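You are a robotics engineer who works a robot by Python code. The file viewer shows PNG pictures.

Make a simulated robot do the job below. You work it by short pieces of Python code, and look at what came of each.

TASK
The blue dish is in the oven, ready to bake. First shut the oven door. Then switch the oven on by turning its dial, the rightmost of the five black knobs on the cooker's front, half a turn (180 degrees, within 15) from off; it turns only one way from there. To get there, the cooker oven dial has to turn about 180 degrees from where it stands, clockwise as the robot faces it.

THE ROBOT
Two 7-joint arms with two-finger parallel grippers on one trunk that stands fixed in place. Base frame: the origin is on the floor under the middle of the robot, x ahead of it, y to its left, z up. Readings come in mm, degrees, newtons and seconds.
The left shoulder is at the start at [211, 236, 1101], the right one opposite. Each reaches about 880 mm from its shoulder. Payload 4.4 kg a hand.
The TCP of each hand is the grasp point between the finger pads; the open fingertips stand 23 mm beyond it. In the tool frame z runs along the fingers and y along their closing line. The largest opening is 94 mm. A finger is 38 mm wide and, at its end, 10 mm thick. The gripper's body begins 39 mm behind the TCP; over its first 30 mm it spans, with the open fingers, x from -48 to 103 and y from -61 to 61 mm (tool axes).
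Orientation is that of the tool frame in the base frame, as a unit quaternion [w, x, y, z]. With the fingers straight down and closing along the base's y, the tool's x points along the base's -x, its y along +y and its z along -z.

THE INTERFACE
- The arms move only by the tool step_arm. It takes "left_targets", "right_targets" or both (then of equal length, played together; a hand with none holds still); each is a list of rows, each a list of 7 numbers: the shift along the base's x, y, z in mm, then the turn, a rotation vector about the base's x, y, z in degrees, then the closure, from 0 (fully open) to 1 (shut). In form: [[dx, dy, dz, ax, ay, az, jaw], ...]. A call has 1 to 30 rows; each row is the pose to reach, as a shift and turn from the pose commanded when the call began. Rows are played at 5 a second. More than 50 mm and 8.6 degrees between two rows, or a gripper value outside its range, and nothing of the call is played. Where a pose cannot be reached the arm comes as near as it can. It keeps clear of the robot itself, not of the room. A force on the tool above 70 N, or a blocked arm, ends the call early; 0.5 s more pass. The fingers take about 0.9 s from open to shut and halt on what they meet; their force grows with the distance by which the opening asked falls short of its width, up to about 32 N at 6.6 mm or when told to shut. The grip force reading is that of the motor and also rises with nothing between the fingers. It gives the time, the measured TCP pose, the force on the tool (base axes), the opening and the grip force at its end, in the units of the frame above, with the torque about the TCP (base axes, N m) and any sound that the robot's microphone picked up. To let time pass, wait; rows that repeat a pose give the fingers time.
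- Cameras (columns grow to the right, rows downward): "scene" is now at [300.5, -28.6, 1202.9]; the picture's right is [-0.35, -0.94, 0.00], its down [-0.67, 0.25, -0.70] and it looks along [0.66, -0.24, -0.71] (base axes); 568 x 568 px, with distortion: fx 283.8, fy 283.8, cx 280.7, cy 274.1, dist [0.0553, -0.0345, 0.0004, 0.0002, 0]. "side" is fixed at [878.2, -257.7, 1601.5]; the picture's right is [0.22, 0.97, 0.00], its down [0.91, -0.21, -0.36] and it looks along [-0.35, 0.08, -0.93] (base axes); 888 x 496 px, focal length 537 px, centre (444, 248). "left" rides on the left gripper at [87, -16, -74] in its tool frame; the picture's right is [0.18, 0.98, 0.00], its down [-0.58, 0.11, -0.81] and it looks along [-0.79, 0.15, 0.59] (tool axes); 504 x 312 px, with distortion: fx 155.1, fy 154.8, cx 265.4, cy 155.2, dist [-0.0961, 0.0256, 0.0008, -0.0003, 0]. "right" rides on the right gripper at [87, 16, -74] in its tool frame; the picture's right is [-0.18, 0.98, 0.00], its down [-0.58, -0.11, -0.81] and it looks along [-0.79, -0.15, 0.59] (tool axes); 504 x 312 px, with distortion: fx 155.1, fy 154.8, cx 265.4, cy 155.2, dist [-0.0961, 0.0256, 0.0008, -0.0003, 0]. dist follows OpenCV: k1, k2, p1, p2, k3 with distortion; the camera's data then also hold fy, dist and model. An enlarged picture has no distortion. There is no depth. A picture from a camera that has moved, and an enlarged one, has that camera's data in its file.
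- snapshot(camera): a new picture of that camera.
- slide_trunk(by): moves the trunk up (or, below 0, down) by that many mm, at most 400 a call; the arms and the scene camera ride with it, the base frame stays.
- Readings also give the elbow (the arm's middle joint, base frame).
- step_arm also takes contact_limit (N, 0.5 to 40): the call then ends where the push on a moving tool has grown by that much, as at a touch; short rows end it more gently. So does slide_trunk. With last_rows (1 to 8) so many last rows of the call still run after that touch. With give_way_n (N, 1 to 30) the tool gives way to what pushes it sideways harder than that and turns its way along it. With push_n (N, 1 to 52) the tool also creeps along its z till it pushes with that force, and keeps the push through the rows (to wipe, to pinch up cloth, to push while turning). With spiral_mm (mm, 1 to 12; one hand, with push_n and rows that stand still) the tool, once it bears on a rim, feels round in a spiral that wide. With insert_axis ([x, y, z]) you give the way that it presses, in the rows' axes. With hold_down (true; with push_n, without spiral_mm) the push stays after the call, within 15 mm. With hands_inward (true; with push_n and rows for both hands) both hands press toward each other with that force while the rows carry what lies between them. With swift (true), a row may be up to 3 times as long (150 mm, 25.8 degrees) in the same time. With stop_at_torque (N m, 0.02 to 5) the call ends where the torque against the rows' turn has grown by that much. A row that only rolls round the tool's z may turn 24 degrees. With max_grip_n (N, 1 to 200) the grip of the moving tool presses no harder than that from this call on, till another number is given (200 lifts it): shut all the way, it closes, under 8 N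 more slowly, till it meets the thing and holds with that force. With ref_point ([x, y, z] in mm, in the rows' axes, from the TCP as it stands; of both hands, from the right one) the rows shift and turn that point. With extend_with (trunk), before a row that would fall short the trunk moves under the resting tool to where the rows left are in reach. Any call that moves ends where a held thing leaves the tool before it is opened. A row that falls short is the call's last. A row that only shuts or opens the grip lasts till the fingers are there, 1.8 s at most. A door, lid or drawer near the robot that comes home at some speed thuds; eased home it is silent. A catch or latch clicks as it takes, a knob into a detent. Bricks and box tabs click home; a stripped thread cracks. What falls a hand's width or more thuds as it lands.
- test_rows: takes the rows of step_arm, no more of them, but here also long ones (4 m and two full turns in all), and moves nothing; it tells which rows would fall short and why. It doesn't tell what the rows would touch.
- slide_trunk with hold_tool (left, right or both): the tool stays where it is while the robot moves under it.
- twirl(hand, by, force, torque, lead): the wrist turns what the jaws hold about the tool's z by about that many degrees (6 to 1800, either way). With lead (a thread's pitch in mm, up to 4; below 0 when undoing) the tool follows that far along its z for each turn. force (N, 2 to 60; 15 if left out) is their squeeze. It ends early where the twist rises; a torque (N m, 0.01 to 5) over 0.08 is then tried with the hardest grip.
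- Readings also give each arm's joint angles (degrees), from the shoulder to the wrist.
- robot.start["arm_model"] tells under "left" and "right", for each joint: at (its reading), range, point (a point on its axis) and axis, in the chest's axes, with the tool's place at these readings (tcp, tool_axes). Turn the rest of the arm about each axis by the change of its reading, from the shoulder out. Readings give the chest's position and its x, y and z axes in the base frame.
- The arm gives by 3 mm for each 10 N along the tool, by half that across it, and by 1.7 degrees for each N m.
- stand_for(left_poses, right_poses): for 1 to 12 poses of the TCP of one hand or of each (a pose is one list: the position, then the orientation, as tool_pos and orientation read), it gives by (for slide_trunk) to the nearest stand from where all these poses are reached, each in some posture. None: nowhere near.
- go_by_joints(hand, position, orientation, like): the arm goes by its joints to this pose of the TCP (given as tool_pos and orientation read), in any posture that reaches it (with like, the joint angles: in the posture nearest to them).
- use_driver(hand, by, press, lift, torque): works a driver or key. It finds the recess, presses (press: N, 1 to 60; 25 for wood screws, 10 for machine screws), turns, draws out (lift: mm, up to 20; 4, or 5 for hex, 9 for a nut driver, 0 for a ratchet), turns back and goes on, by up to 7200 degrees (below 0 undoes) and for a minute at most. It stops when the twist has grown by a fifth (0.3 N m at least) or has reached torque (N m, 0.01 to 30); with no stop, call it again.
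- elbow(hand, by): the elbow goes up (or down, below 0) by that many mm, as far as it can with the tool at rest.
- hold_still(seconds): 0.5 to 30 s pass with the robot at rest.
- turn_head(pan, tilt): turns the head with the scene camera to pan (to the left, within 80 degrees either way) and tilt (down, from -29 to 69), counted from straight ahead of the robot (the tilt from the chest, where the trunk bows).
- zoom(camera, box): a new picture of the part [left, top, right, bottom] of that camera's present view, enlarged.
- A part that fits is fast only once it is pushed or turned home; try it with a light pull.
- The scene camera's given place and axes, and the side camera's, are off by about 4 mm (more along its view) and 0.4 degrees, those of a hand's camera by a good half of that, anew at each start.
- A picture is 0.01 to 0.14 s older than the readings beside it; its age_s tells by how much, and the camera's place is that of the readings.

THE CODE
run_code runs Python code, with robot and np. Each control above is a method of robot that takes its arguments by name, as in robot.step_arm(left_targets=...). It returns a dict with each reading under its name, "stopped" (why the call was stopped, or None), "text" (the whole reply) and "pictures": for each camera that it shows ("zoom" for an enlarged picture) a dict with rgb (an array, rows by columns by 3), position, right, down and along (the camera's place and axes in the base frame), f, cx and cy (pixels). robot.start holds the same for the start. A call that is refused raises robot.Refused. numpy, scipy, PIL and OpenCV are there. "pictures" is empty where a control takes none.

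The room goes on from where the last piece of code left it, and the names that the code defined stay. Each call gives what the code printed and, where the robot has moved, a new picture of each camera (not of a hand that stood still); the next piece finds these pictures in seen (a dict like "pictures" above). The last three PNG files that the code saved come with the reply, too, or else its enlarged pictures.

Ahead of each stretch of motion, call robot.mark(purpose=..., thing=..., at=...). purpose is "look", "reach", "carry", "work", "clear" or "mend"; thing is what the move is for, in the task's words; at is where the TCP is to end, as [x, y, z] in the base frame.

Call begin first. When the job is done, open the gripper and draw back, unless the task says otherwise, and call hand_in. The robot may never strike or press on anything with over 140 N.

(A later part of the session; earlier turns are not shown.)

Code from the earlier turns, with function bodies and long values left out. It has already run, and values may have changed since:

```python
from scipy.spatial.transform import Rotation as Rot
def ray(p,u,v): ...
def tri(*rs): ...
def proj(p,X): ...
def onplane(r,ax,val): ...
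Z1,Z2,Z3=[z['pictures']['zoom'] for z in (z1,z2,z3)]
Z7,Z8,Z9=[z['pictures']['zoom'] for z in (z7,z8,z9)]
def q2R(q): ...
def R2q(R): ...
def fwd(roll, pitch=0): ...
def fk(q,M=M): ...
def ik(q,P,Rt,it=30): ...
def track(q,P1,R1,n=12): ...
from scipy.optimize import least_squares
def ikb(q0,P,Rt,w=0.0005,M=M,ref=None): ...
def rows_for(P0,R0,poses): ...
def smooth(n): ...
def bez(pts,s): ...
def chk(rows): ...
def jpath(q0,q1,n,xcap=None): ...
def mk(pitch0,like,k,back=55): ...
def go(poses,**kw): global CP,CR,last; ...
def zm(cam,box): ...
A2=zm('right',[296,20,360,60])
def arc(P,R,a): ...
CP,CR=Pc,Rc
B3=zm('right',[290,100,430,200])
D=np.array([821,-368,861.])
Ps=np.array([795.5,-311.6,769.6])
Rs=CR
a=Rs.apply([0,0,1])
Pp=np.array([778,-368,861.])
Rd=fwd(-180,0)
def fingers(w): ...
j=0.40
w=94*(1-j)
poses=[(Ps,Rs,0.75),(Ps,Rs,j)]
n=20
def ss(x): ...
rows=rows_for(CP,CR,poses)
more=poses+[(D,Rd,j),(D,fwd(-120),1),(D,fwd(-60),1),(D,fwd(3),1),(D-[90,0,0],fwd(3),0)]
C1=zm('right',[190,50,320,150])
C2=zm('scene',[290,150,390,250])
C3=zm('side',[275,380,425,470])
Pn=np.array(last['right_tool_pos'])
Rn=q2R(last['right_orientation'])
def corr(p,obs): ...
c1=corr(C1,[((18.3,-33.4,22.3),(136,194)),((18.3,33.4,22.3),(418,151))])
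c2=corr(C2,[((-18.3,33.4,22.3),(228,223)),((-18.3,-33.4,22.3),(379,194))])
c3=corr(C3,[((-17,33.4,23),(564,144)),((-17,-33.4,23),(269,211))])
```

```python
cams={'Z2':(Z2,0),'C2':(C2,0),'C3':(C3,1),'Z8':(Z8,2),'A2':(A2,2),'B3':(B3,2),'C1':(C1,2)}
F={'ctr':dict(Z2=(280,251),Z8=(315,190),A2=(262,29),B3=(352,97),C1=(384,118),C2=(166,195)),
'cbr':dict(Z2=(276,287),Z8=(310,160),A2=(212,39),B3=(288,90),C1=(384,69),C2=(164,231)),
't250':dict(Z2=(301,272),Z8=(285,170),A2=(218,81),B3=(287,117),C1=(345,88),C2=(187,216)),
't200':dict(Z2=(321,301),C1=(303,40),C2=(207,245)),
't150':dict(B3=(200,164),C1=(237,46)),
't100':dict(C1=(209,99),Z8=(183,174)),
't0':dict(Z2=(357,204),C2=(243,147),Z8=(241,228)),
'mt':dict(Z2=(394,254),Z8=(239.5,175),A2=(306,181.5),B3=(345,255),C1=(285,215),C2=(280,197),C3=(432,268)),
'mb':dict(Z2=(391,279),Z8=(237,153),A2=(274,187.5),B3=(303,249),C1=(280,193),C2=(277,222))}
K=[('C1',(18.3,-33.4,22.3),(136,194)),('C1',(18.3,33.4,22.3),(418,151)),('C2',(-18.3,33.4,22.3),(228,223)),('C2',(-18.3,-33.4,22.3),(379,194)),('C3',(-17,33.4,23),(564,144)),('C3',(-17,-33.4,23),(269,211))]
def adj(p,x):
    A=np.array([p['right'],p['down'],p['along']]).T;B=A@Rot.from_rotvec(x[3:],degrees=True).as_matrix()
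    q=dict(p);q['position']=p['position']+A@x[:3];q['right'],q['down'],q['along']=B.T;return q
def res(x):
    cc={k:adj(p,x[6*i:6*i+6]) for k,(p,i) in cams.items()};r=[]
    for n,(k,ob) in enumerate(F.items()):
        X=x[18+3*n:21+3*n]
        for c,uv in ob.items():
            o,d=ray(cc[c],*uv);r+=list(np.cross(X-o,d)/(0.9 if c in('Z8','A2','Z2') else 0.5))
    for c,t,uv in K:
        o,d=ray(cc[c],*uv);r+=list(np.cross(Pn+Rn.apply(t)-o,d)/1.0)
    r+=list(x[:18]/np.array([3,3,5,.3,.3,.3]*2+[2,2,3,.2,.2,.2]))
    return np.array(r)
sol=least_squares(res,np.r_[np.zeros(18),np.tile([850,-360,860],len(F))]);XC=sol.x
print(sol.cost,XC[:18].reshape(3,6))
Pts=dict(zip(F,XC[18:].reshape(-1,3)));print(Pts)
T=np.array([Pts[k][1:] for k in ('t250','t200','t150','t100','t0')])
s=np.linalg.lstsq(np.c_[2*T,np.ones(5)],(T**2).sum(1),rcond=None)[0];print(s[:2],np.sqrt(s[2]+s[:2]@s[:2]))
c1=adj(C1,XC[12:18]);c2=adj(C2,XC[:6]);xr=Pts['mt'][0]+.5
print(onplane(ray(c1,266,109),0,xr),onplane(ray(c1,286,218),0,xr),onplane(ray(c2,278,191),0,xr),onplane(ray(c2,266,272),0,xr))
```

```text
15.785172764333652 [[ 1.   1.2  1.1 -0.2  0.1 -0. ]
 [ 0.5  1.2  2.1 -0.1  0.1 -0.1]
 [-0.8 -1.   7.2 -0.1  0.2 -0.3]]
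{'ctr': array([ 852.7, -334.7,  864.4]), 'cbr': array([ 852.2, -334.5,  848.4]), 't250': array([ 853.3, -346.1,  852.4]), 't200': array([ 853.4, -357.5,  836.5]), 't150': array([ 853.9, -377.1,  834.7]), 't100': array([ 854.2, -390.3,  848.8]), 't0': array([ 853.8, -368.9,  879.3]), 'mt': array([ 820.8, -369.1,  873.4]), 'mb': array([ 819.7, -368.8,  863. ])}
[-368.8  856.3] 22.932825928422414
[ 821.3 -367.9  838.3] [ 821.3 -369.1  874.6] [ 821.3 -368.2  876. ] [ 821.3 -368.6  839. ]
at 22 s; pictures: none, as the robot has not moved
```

```python
D=np.array([821.5,-369,856.6]);Ps=CP.copy()
robot.mark(purpose='reach',thing='oven dial',at=[float(v) for v in D])
poses=[(bez([Ps,D-[25,0,0],D],s),Rd,j+0.08*s) for s in smooth(6)]+[(D,Rd,1.0)]
go(poses)
E1=zm('right',[190,70,340,190])
E2=zm('scene',[290,150,390,250])
E3=zm('side',[275,380,425,470])
```

```text
t: 24.2
right_tool_pos: [820.7, -369.6, 856.7]
right_orientation: [0.708, 0.004, 0.707, -0.004]
right_ft_force: [1.9, -2.7, 0.3]
right_ft_torque: [0.0, 0.02, -0.02]
right_gripper_width: 36.4
right_gripper_force: 32.3
right_joint angles: [98.3, 76.7, -104.4, 96.5, 142.4, 57.7, -38.5]
right_elbow: [451.1, -523.1, 1084.0]
right joints allow a turn about the tool's z of: [300.0, -150.0]
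trunk travel left (down, up): [-106.0, 283.0]
chest position: [161.4, 0.3, 1097.7]
chest axes: [[0.8632, 0.0001, -0.5048], [0.0, 1.0, 0.0001], [0.5048, -0.0001, 0.8632]]
head pan, tilt: [-20.5, 45.6]
2.49 times; it has an f, cx and cy of its own {'position': array([ 747.3, -352.4,  767.7]), 'f': 385.8, 'cx': 252.8, 'cy': 223.4}
5.72 times; it has an f, cx and cy of its own {'position': array([ 300. ,  -28.8, 1203.5]), 'f': 1623.6, 'cx': -52.6, 'cy': 704.0}
5.51 times; it has an f, cx and cy of its own {'position': array([ 878.2, -257.7, 1601.5]), 'f': 2960.1, 'cx': 962.0, 'cy': -727.5}
at 24 s; pictures: scene, right, side, 073_zoom.png, 074_zoom.png, 075_zoom.png
```

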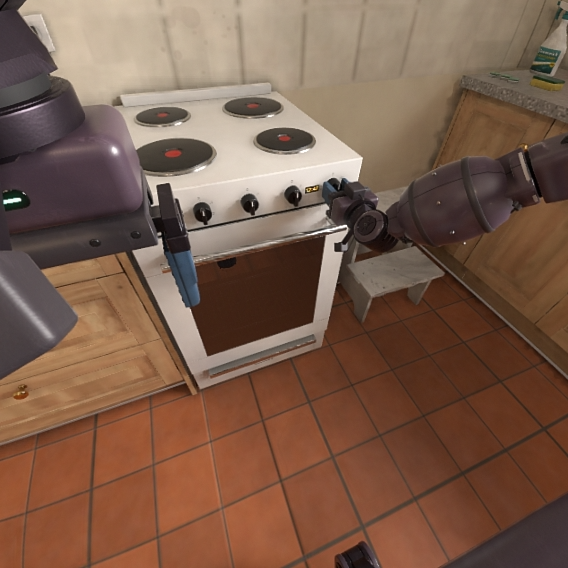

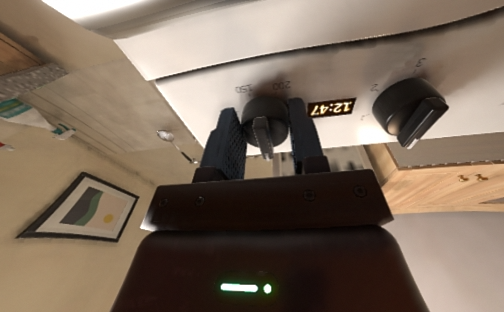

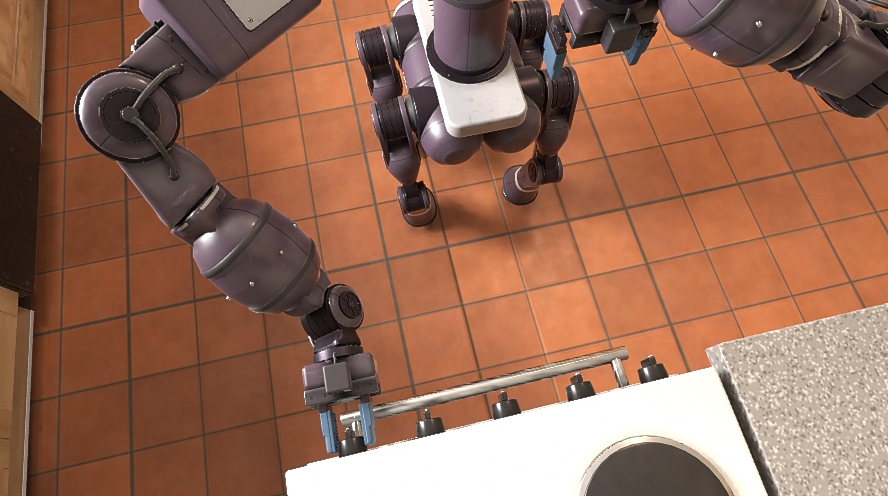

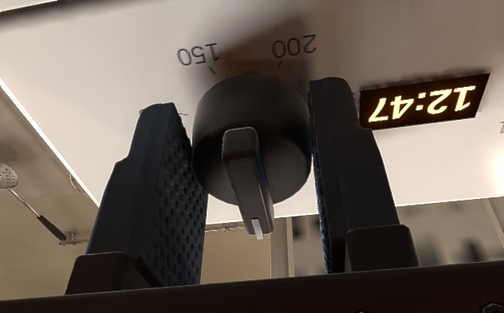

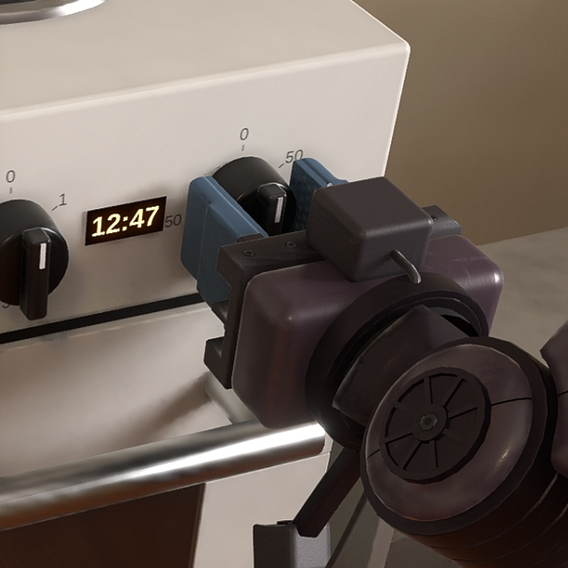

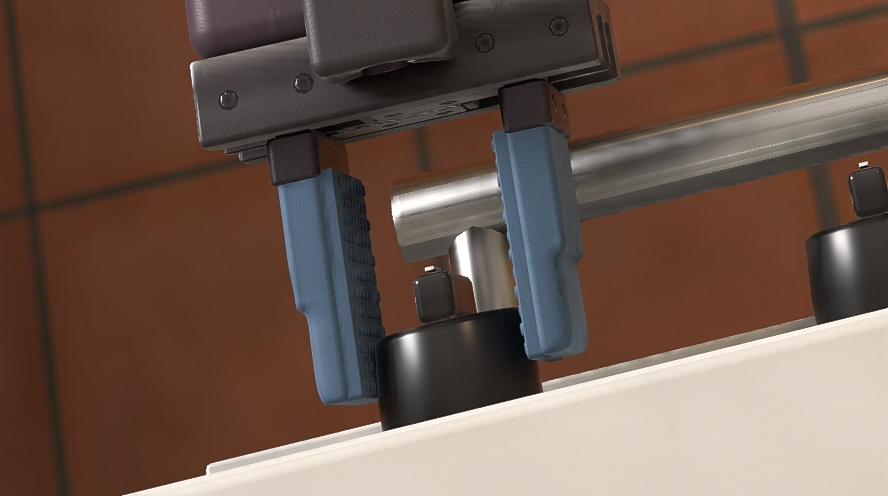

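```python
e1=adj(E1,XC[12:18]);print(onplane(ray(e1,260,239),0,820.6),onplane(ray(e1,255,219),0,820.6))
poses=[(D,fwd(-180+180*s),1.0) for s in smooth(20)]
rows=[[0,0,0,float(180*s),0,0,1.0] for s in smooth(20)]
t=robot.test_rows(right_targets=rows)['text'];print(t)
if t.startswith('every'):
    robot.mark(purpose='work',thing='oven dial',at=[float(v) for v in D])
    last=robot.step_arm(right_targets=rows,stop_at_torque=0.9)
    print('\n'.join(l for l in last['text'].split('\n') if not l.startswith('left')))
    CR=fwd(0) if not last['stopped'] else q2R(last['right_orientation'])
    G1=zm('right',[190,70,340,190])
    G2=zm('scene',[290,150,390,250])
    G3=zm('side',[275,380,425,470])
```

```text
[ 820.6 -370.8  873.6] [ 820.6 -370.5  862.8]
every row is in reach
t: 28.6
right_tool_pos: [821.5, -369.8, 857.7]
right_orientation: [-0.005, 0.706, 0.002, 0.708]
right_ft_force: [-3.0, -5.1, 0.4]
right_ft_torque: [0.02, 0.09, -0.01]
right_gripper_width: 36.4
right_gripper_force: 31.6
right_joint angles: [68.5, 75.0, -61.7, 96.1, 138.8, 44.6, 124.5]
right_elbow: [398.1, -549.1, 1001.8]
right joints allow a turn about the tool's z of: [110.0, -330.0]
trunk travel left (down, up): [-106.0, 283.0]
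chest position: [161.3, 0.1, 1097.4]
chest axes: [[0.8629, 0.0001, -0.5053], [0.0, 1.0, 0.0003], [0.5053, -0.0003, 0.8629]]
head pan, tilt: [-20.5, 45.6]
2.49 times; it has an f, cx and cy of its own {'position': array([ 747.3, -386.5,  943.2]), 'f': 385.8, 'cx': 252.8, 'cy': 223.4}
5.72 times; it has an f, cx and cy of its own {'position': array([ 299.9,  -29. , 1203.3]), 'f': 1623.6, 'cx': -52.6, 'cy': 704.0}
5.51 times; it has an f, cx and cy of its own {'position': array([ 878.2, -257.7, 1601.5]), 'f': 2960.1, 'cx': 962.0, 'cy': -727.5}
at 29 s; pictures: scene, right, side, 079_zoom.png, 080_zoom.png, 081_zoom.png
```

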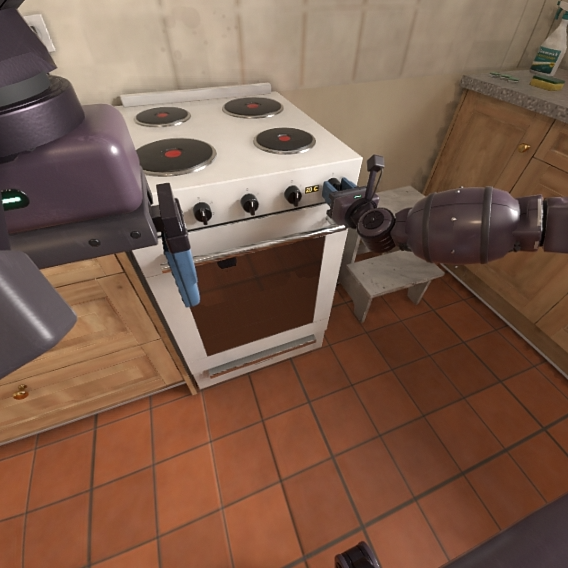

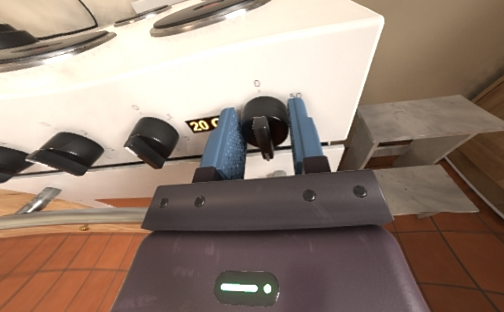

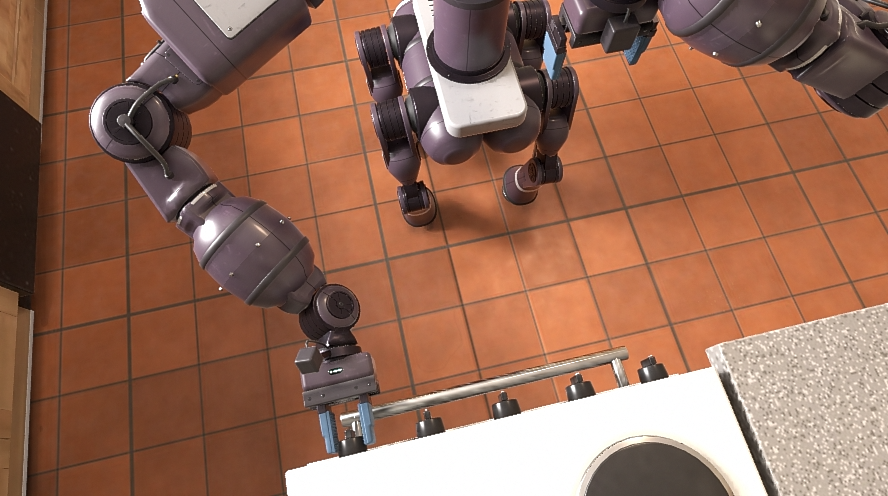

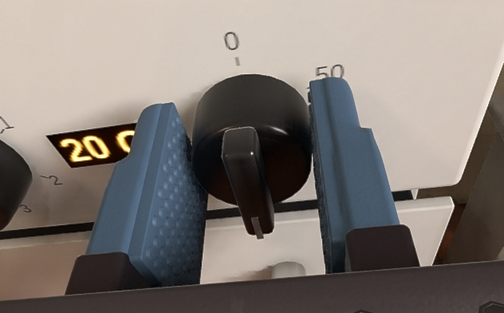

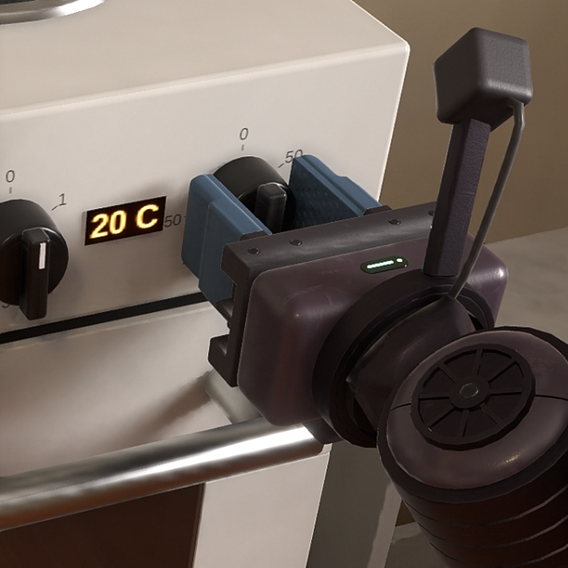

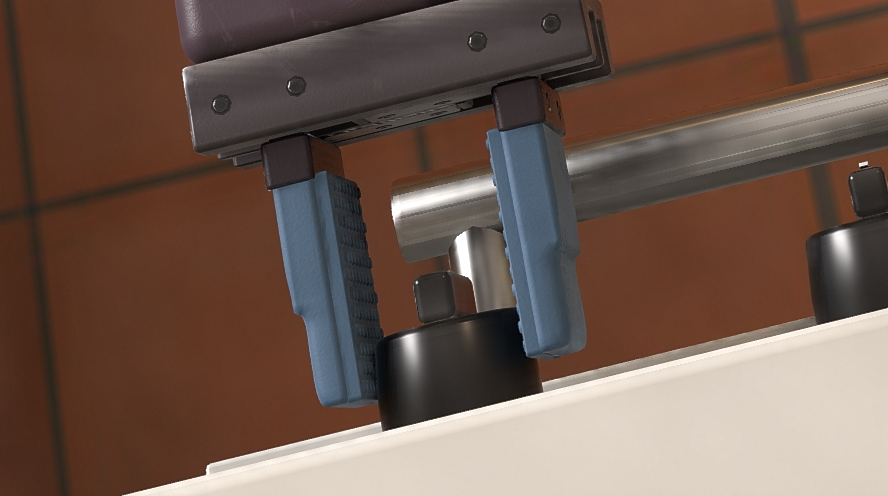

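```python
Pe=D+[-140,-10,15]
poses=[(D,CR,0.55),(D,CR,0.33)]+[(bez([D,D-[70,0,0],Pe],s),CR,0.33*(1-s)) for s in smooth(9)]
t=robot.test_rows(right_targets=rows_for(CP,CR,poses))['text'];print(t)
if t.startswith('every'):
    robot.mark(purpose='clear',thing='oven dial',at=[float(v) for v in Pe])
    go(poses)
    H1=zm('right',[170,0,330,100])
    H2=zm('scene',[290,150,390,250])
    H3=zm('scene',[130,140,390,400])
```

```text
every row is in reach
t: 32.1
right_tool_pos: [681.1, -377.9, 871.5]
right_orientation: [-0.003, 0.707, 0.004, 0.707]
right_ft_force: [-0.3, -0.1, -0.3]
right_ft_torque: [-0.01, 0.0, -0.03]
right_gripper_width: 93.7
right_gripper_force: 0.1
right_joint angles: [55.1, 90.2, -60.5, 121.3, 136.1, 59.0, 126.7]
right_elbow: [323.4, -594.8, 1062.1]
right joints allow a turn about the tool's z of: [110.0, -310.0]
trunk travel left (down, up): [-106.0, 283.0]
chest position: [161.8, 0.4, 1097.0]
chest axes: [[0.8621, 0.0, -0.5067], [0.0, 1.0, 0.0], [0.5067, 0.0, 0.8621]]
head pan, tilt: [-20.5, 45.6]
2.72 times; it has an f, cx and cy of its own {'position': array([ 608. , -395. ,  957.1]), 'f': 421.1, 'cx': 298.1, 'cy': 464.8}
5.72 times; it has an f, cx and cy of its own {'position': array([ 300.5,  -28.6, 1202.8]), 'f': 1623.6, 'cx': -52.6, 'cy': 704.0}
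2.21 times; it has an f, cx and cy of its own {'position': array([ 300.5,  -28.6, 1202.8]), 'f': 626.2, 'cx': 328.4, 'cy': 292.9}
at 32 s; pictures: scene, right, side, 085_zoom.png, 086_zoom.png, 087_zoom.png
```

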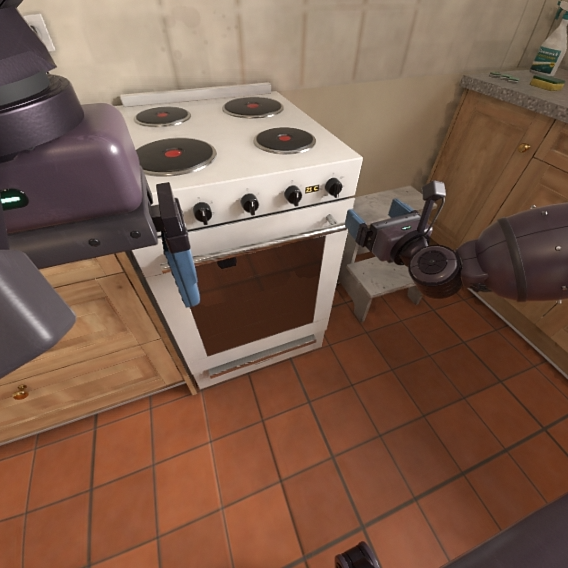

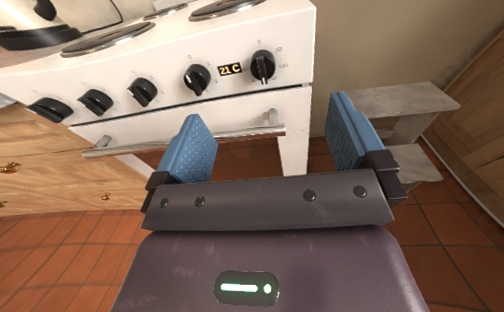

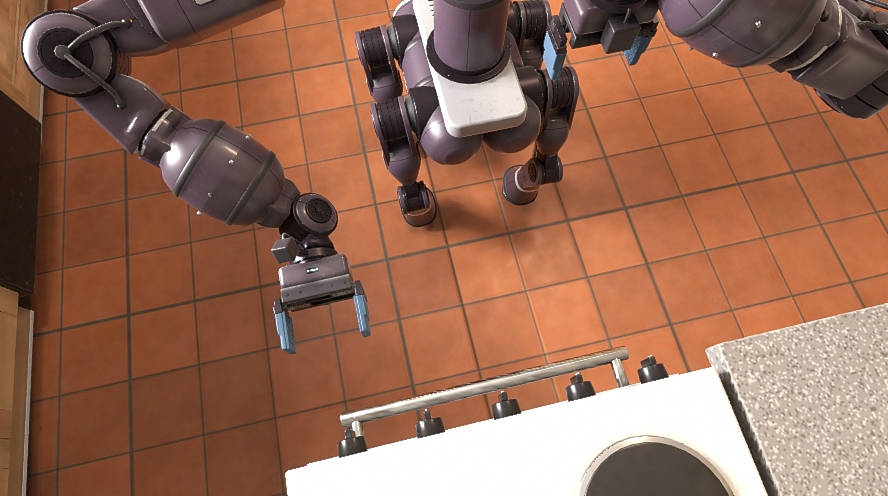

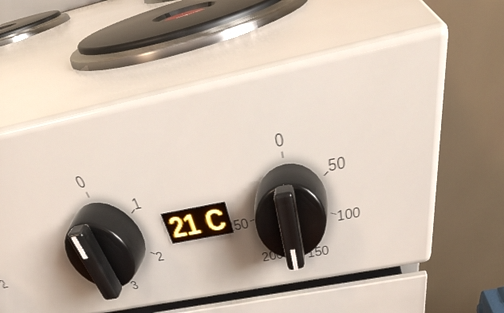

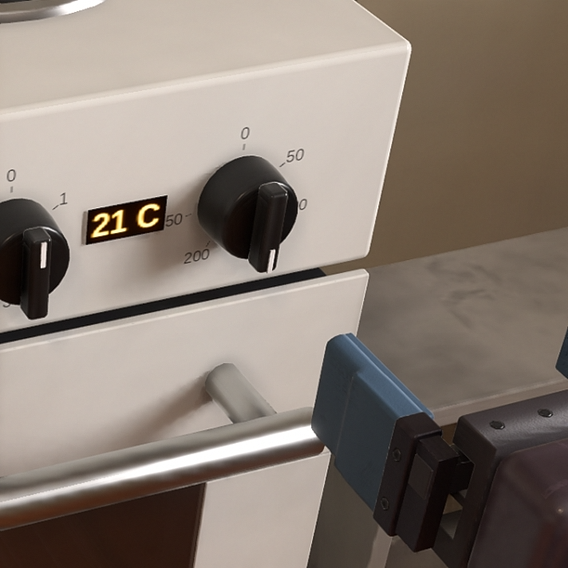

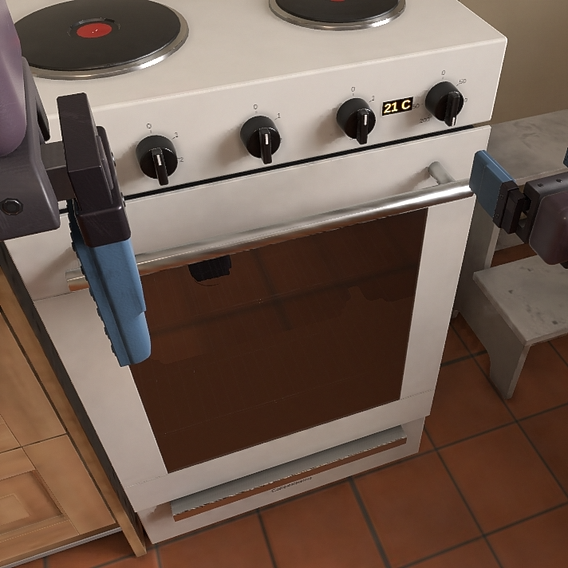

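Request:
hand_in()

```text
Handed in.
```

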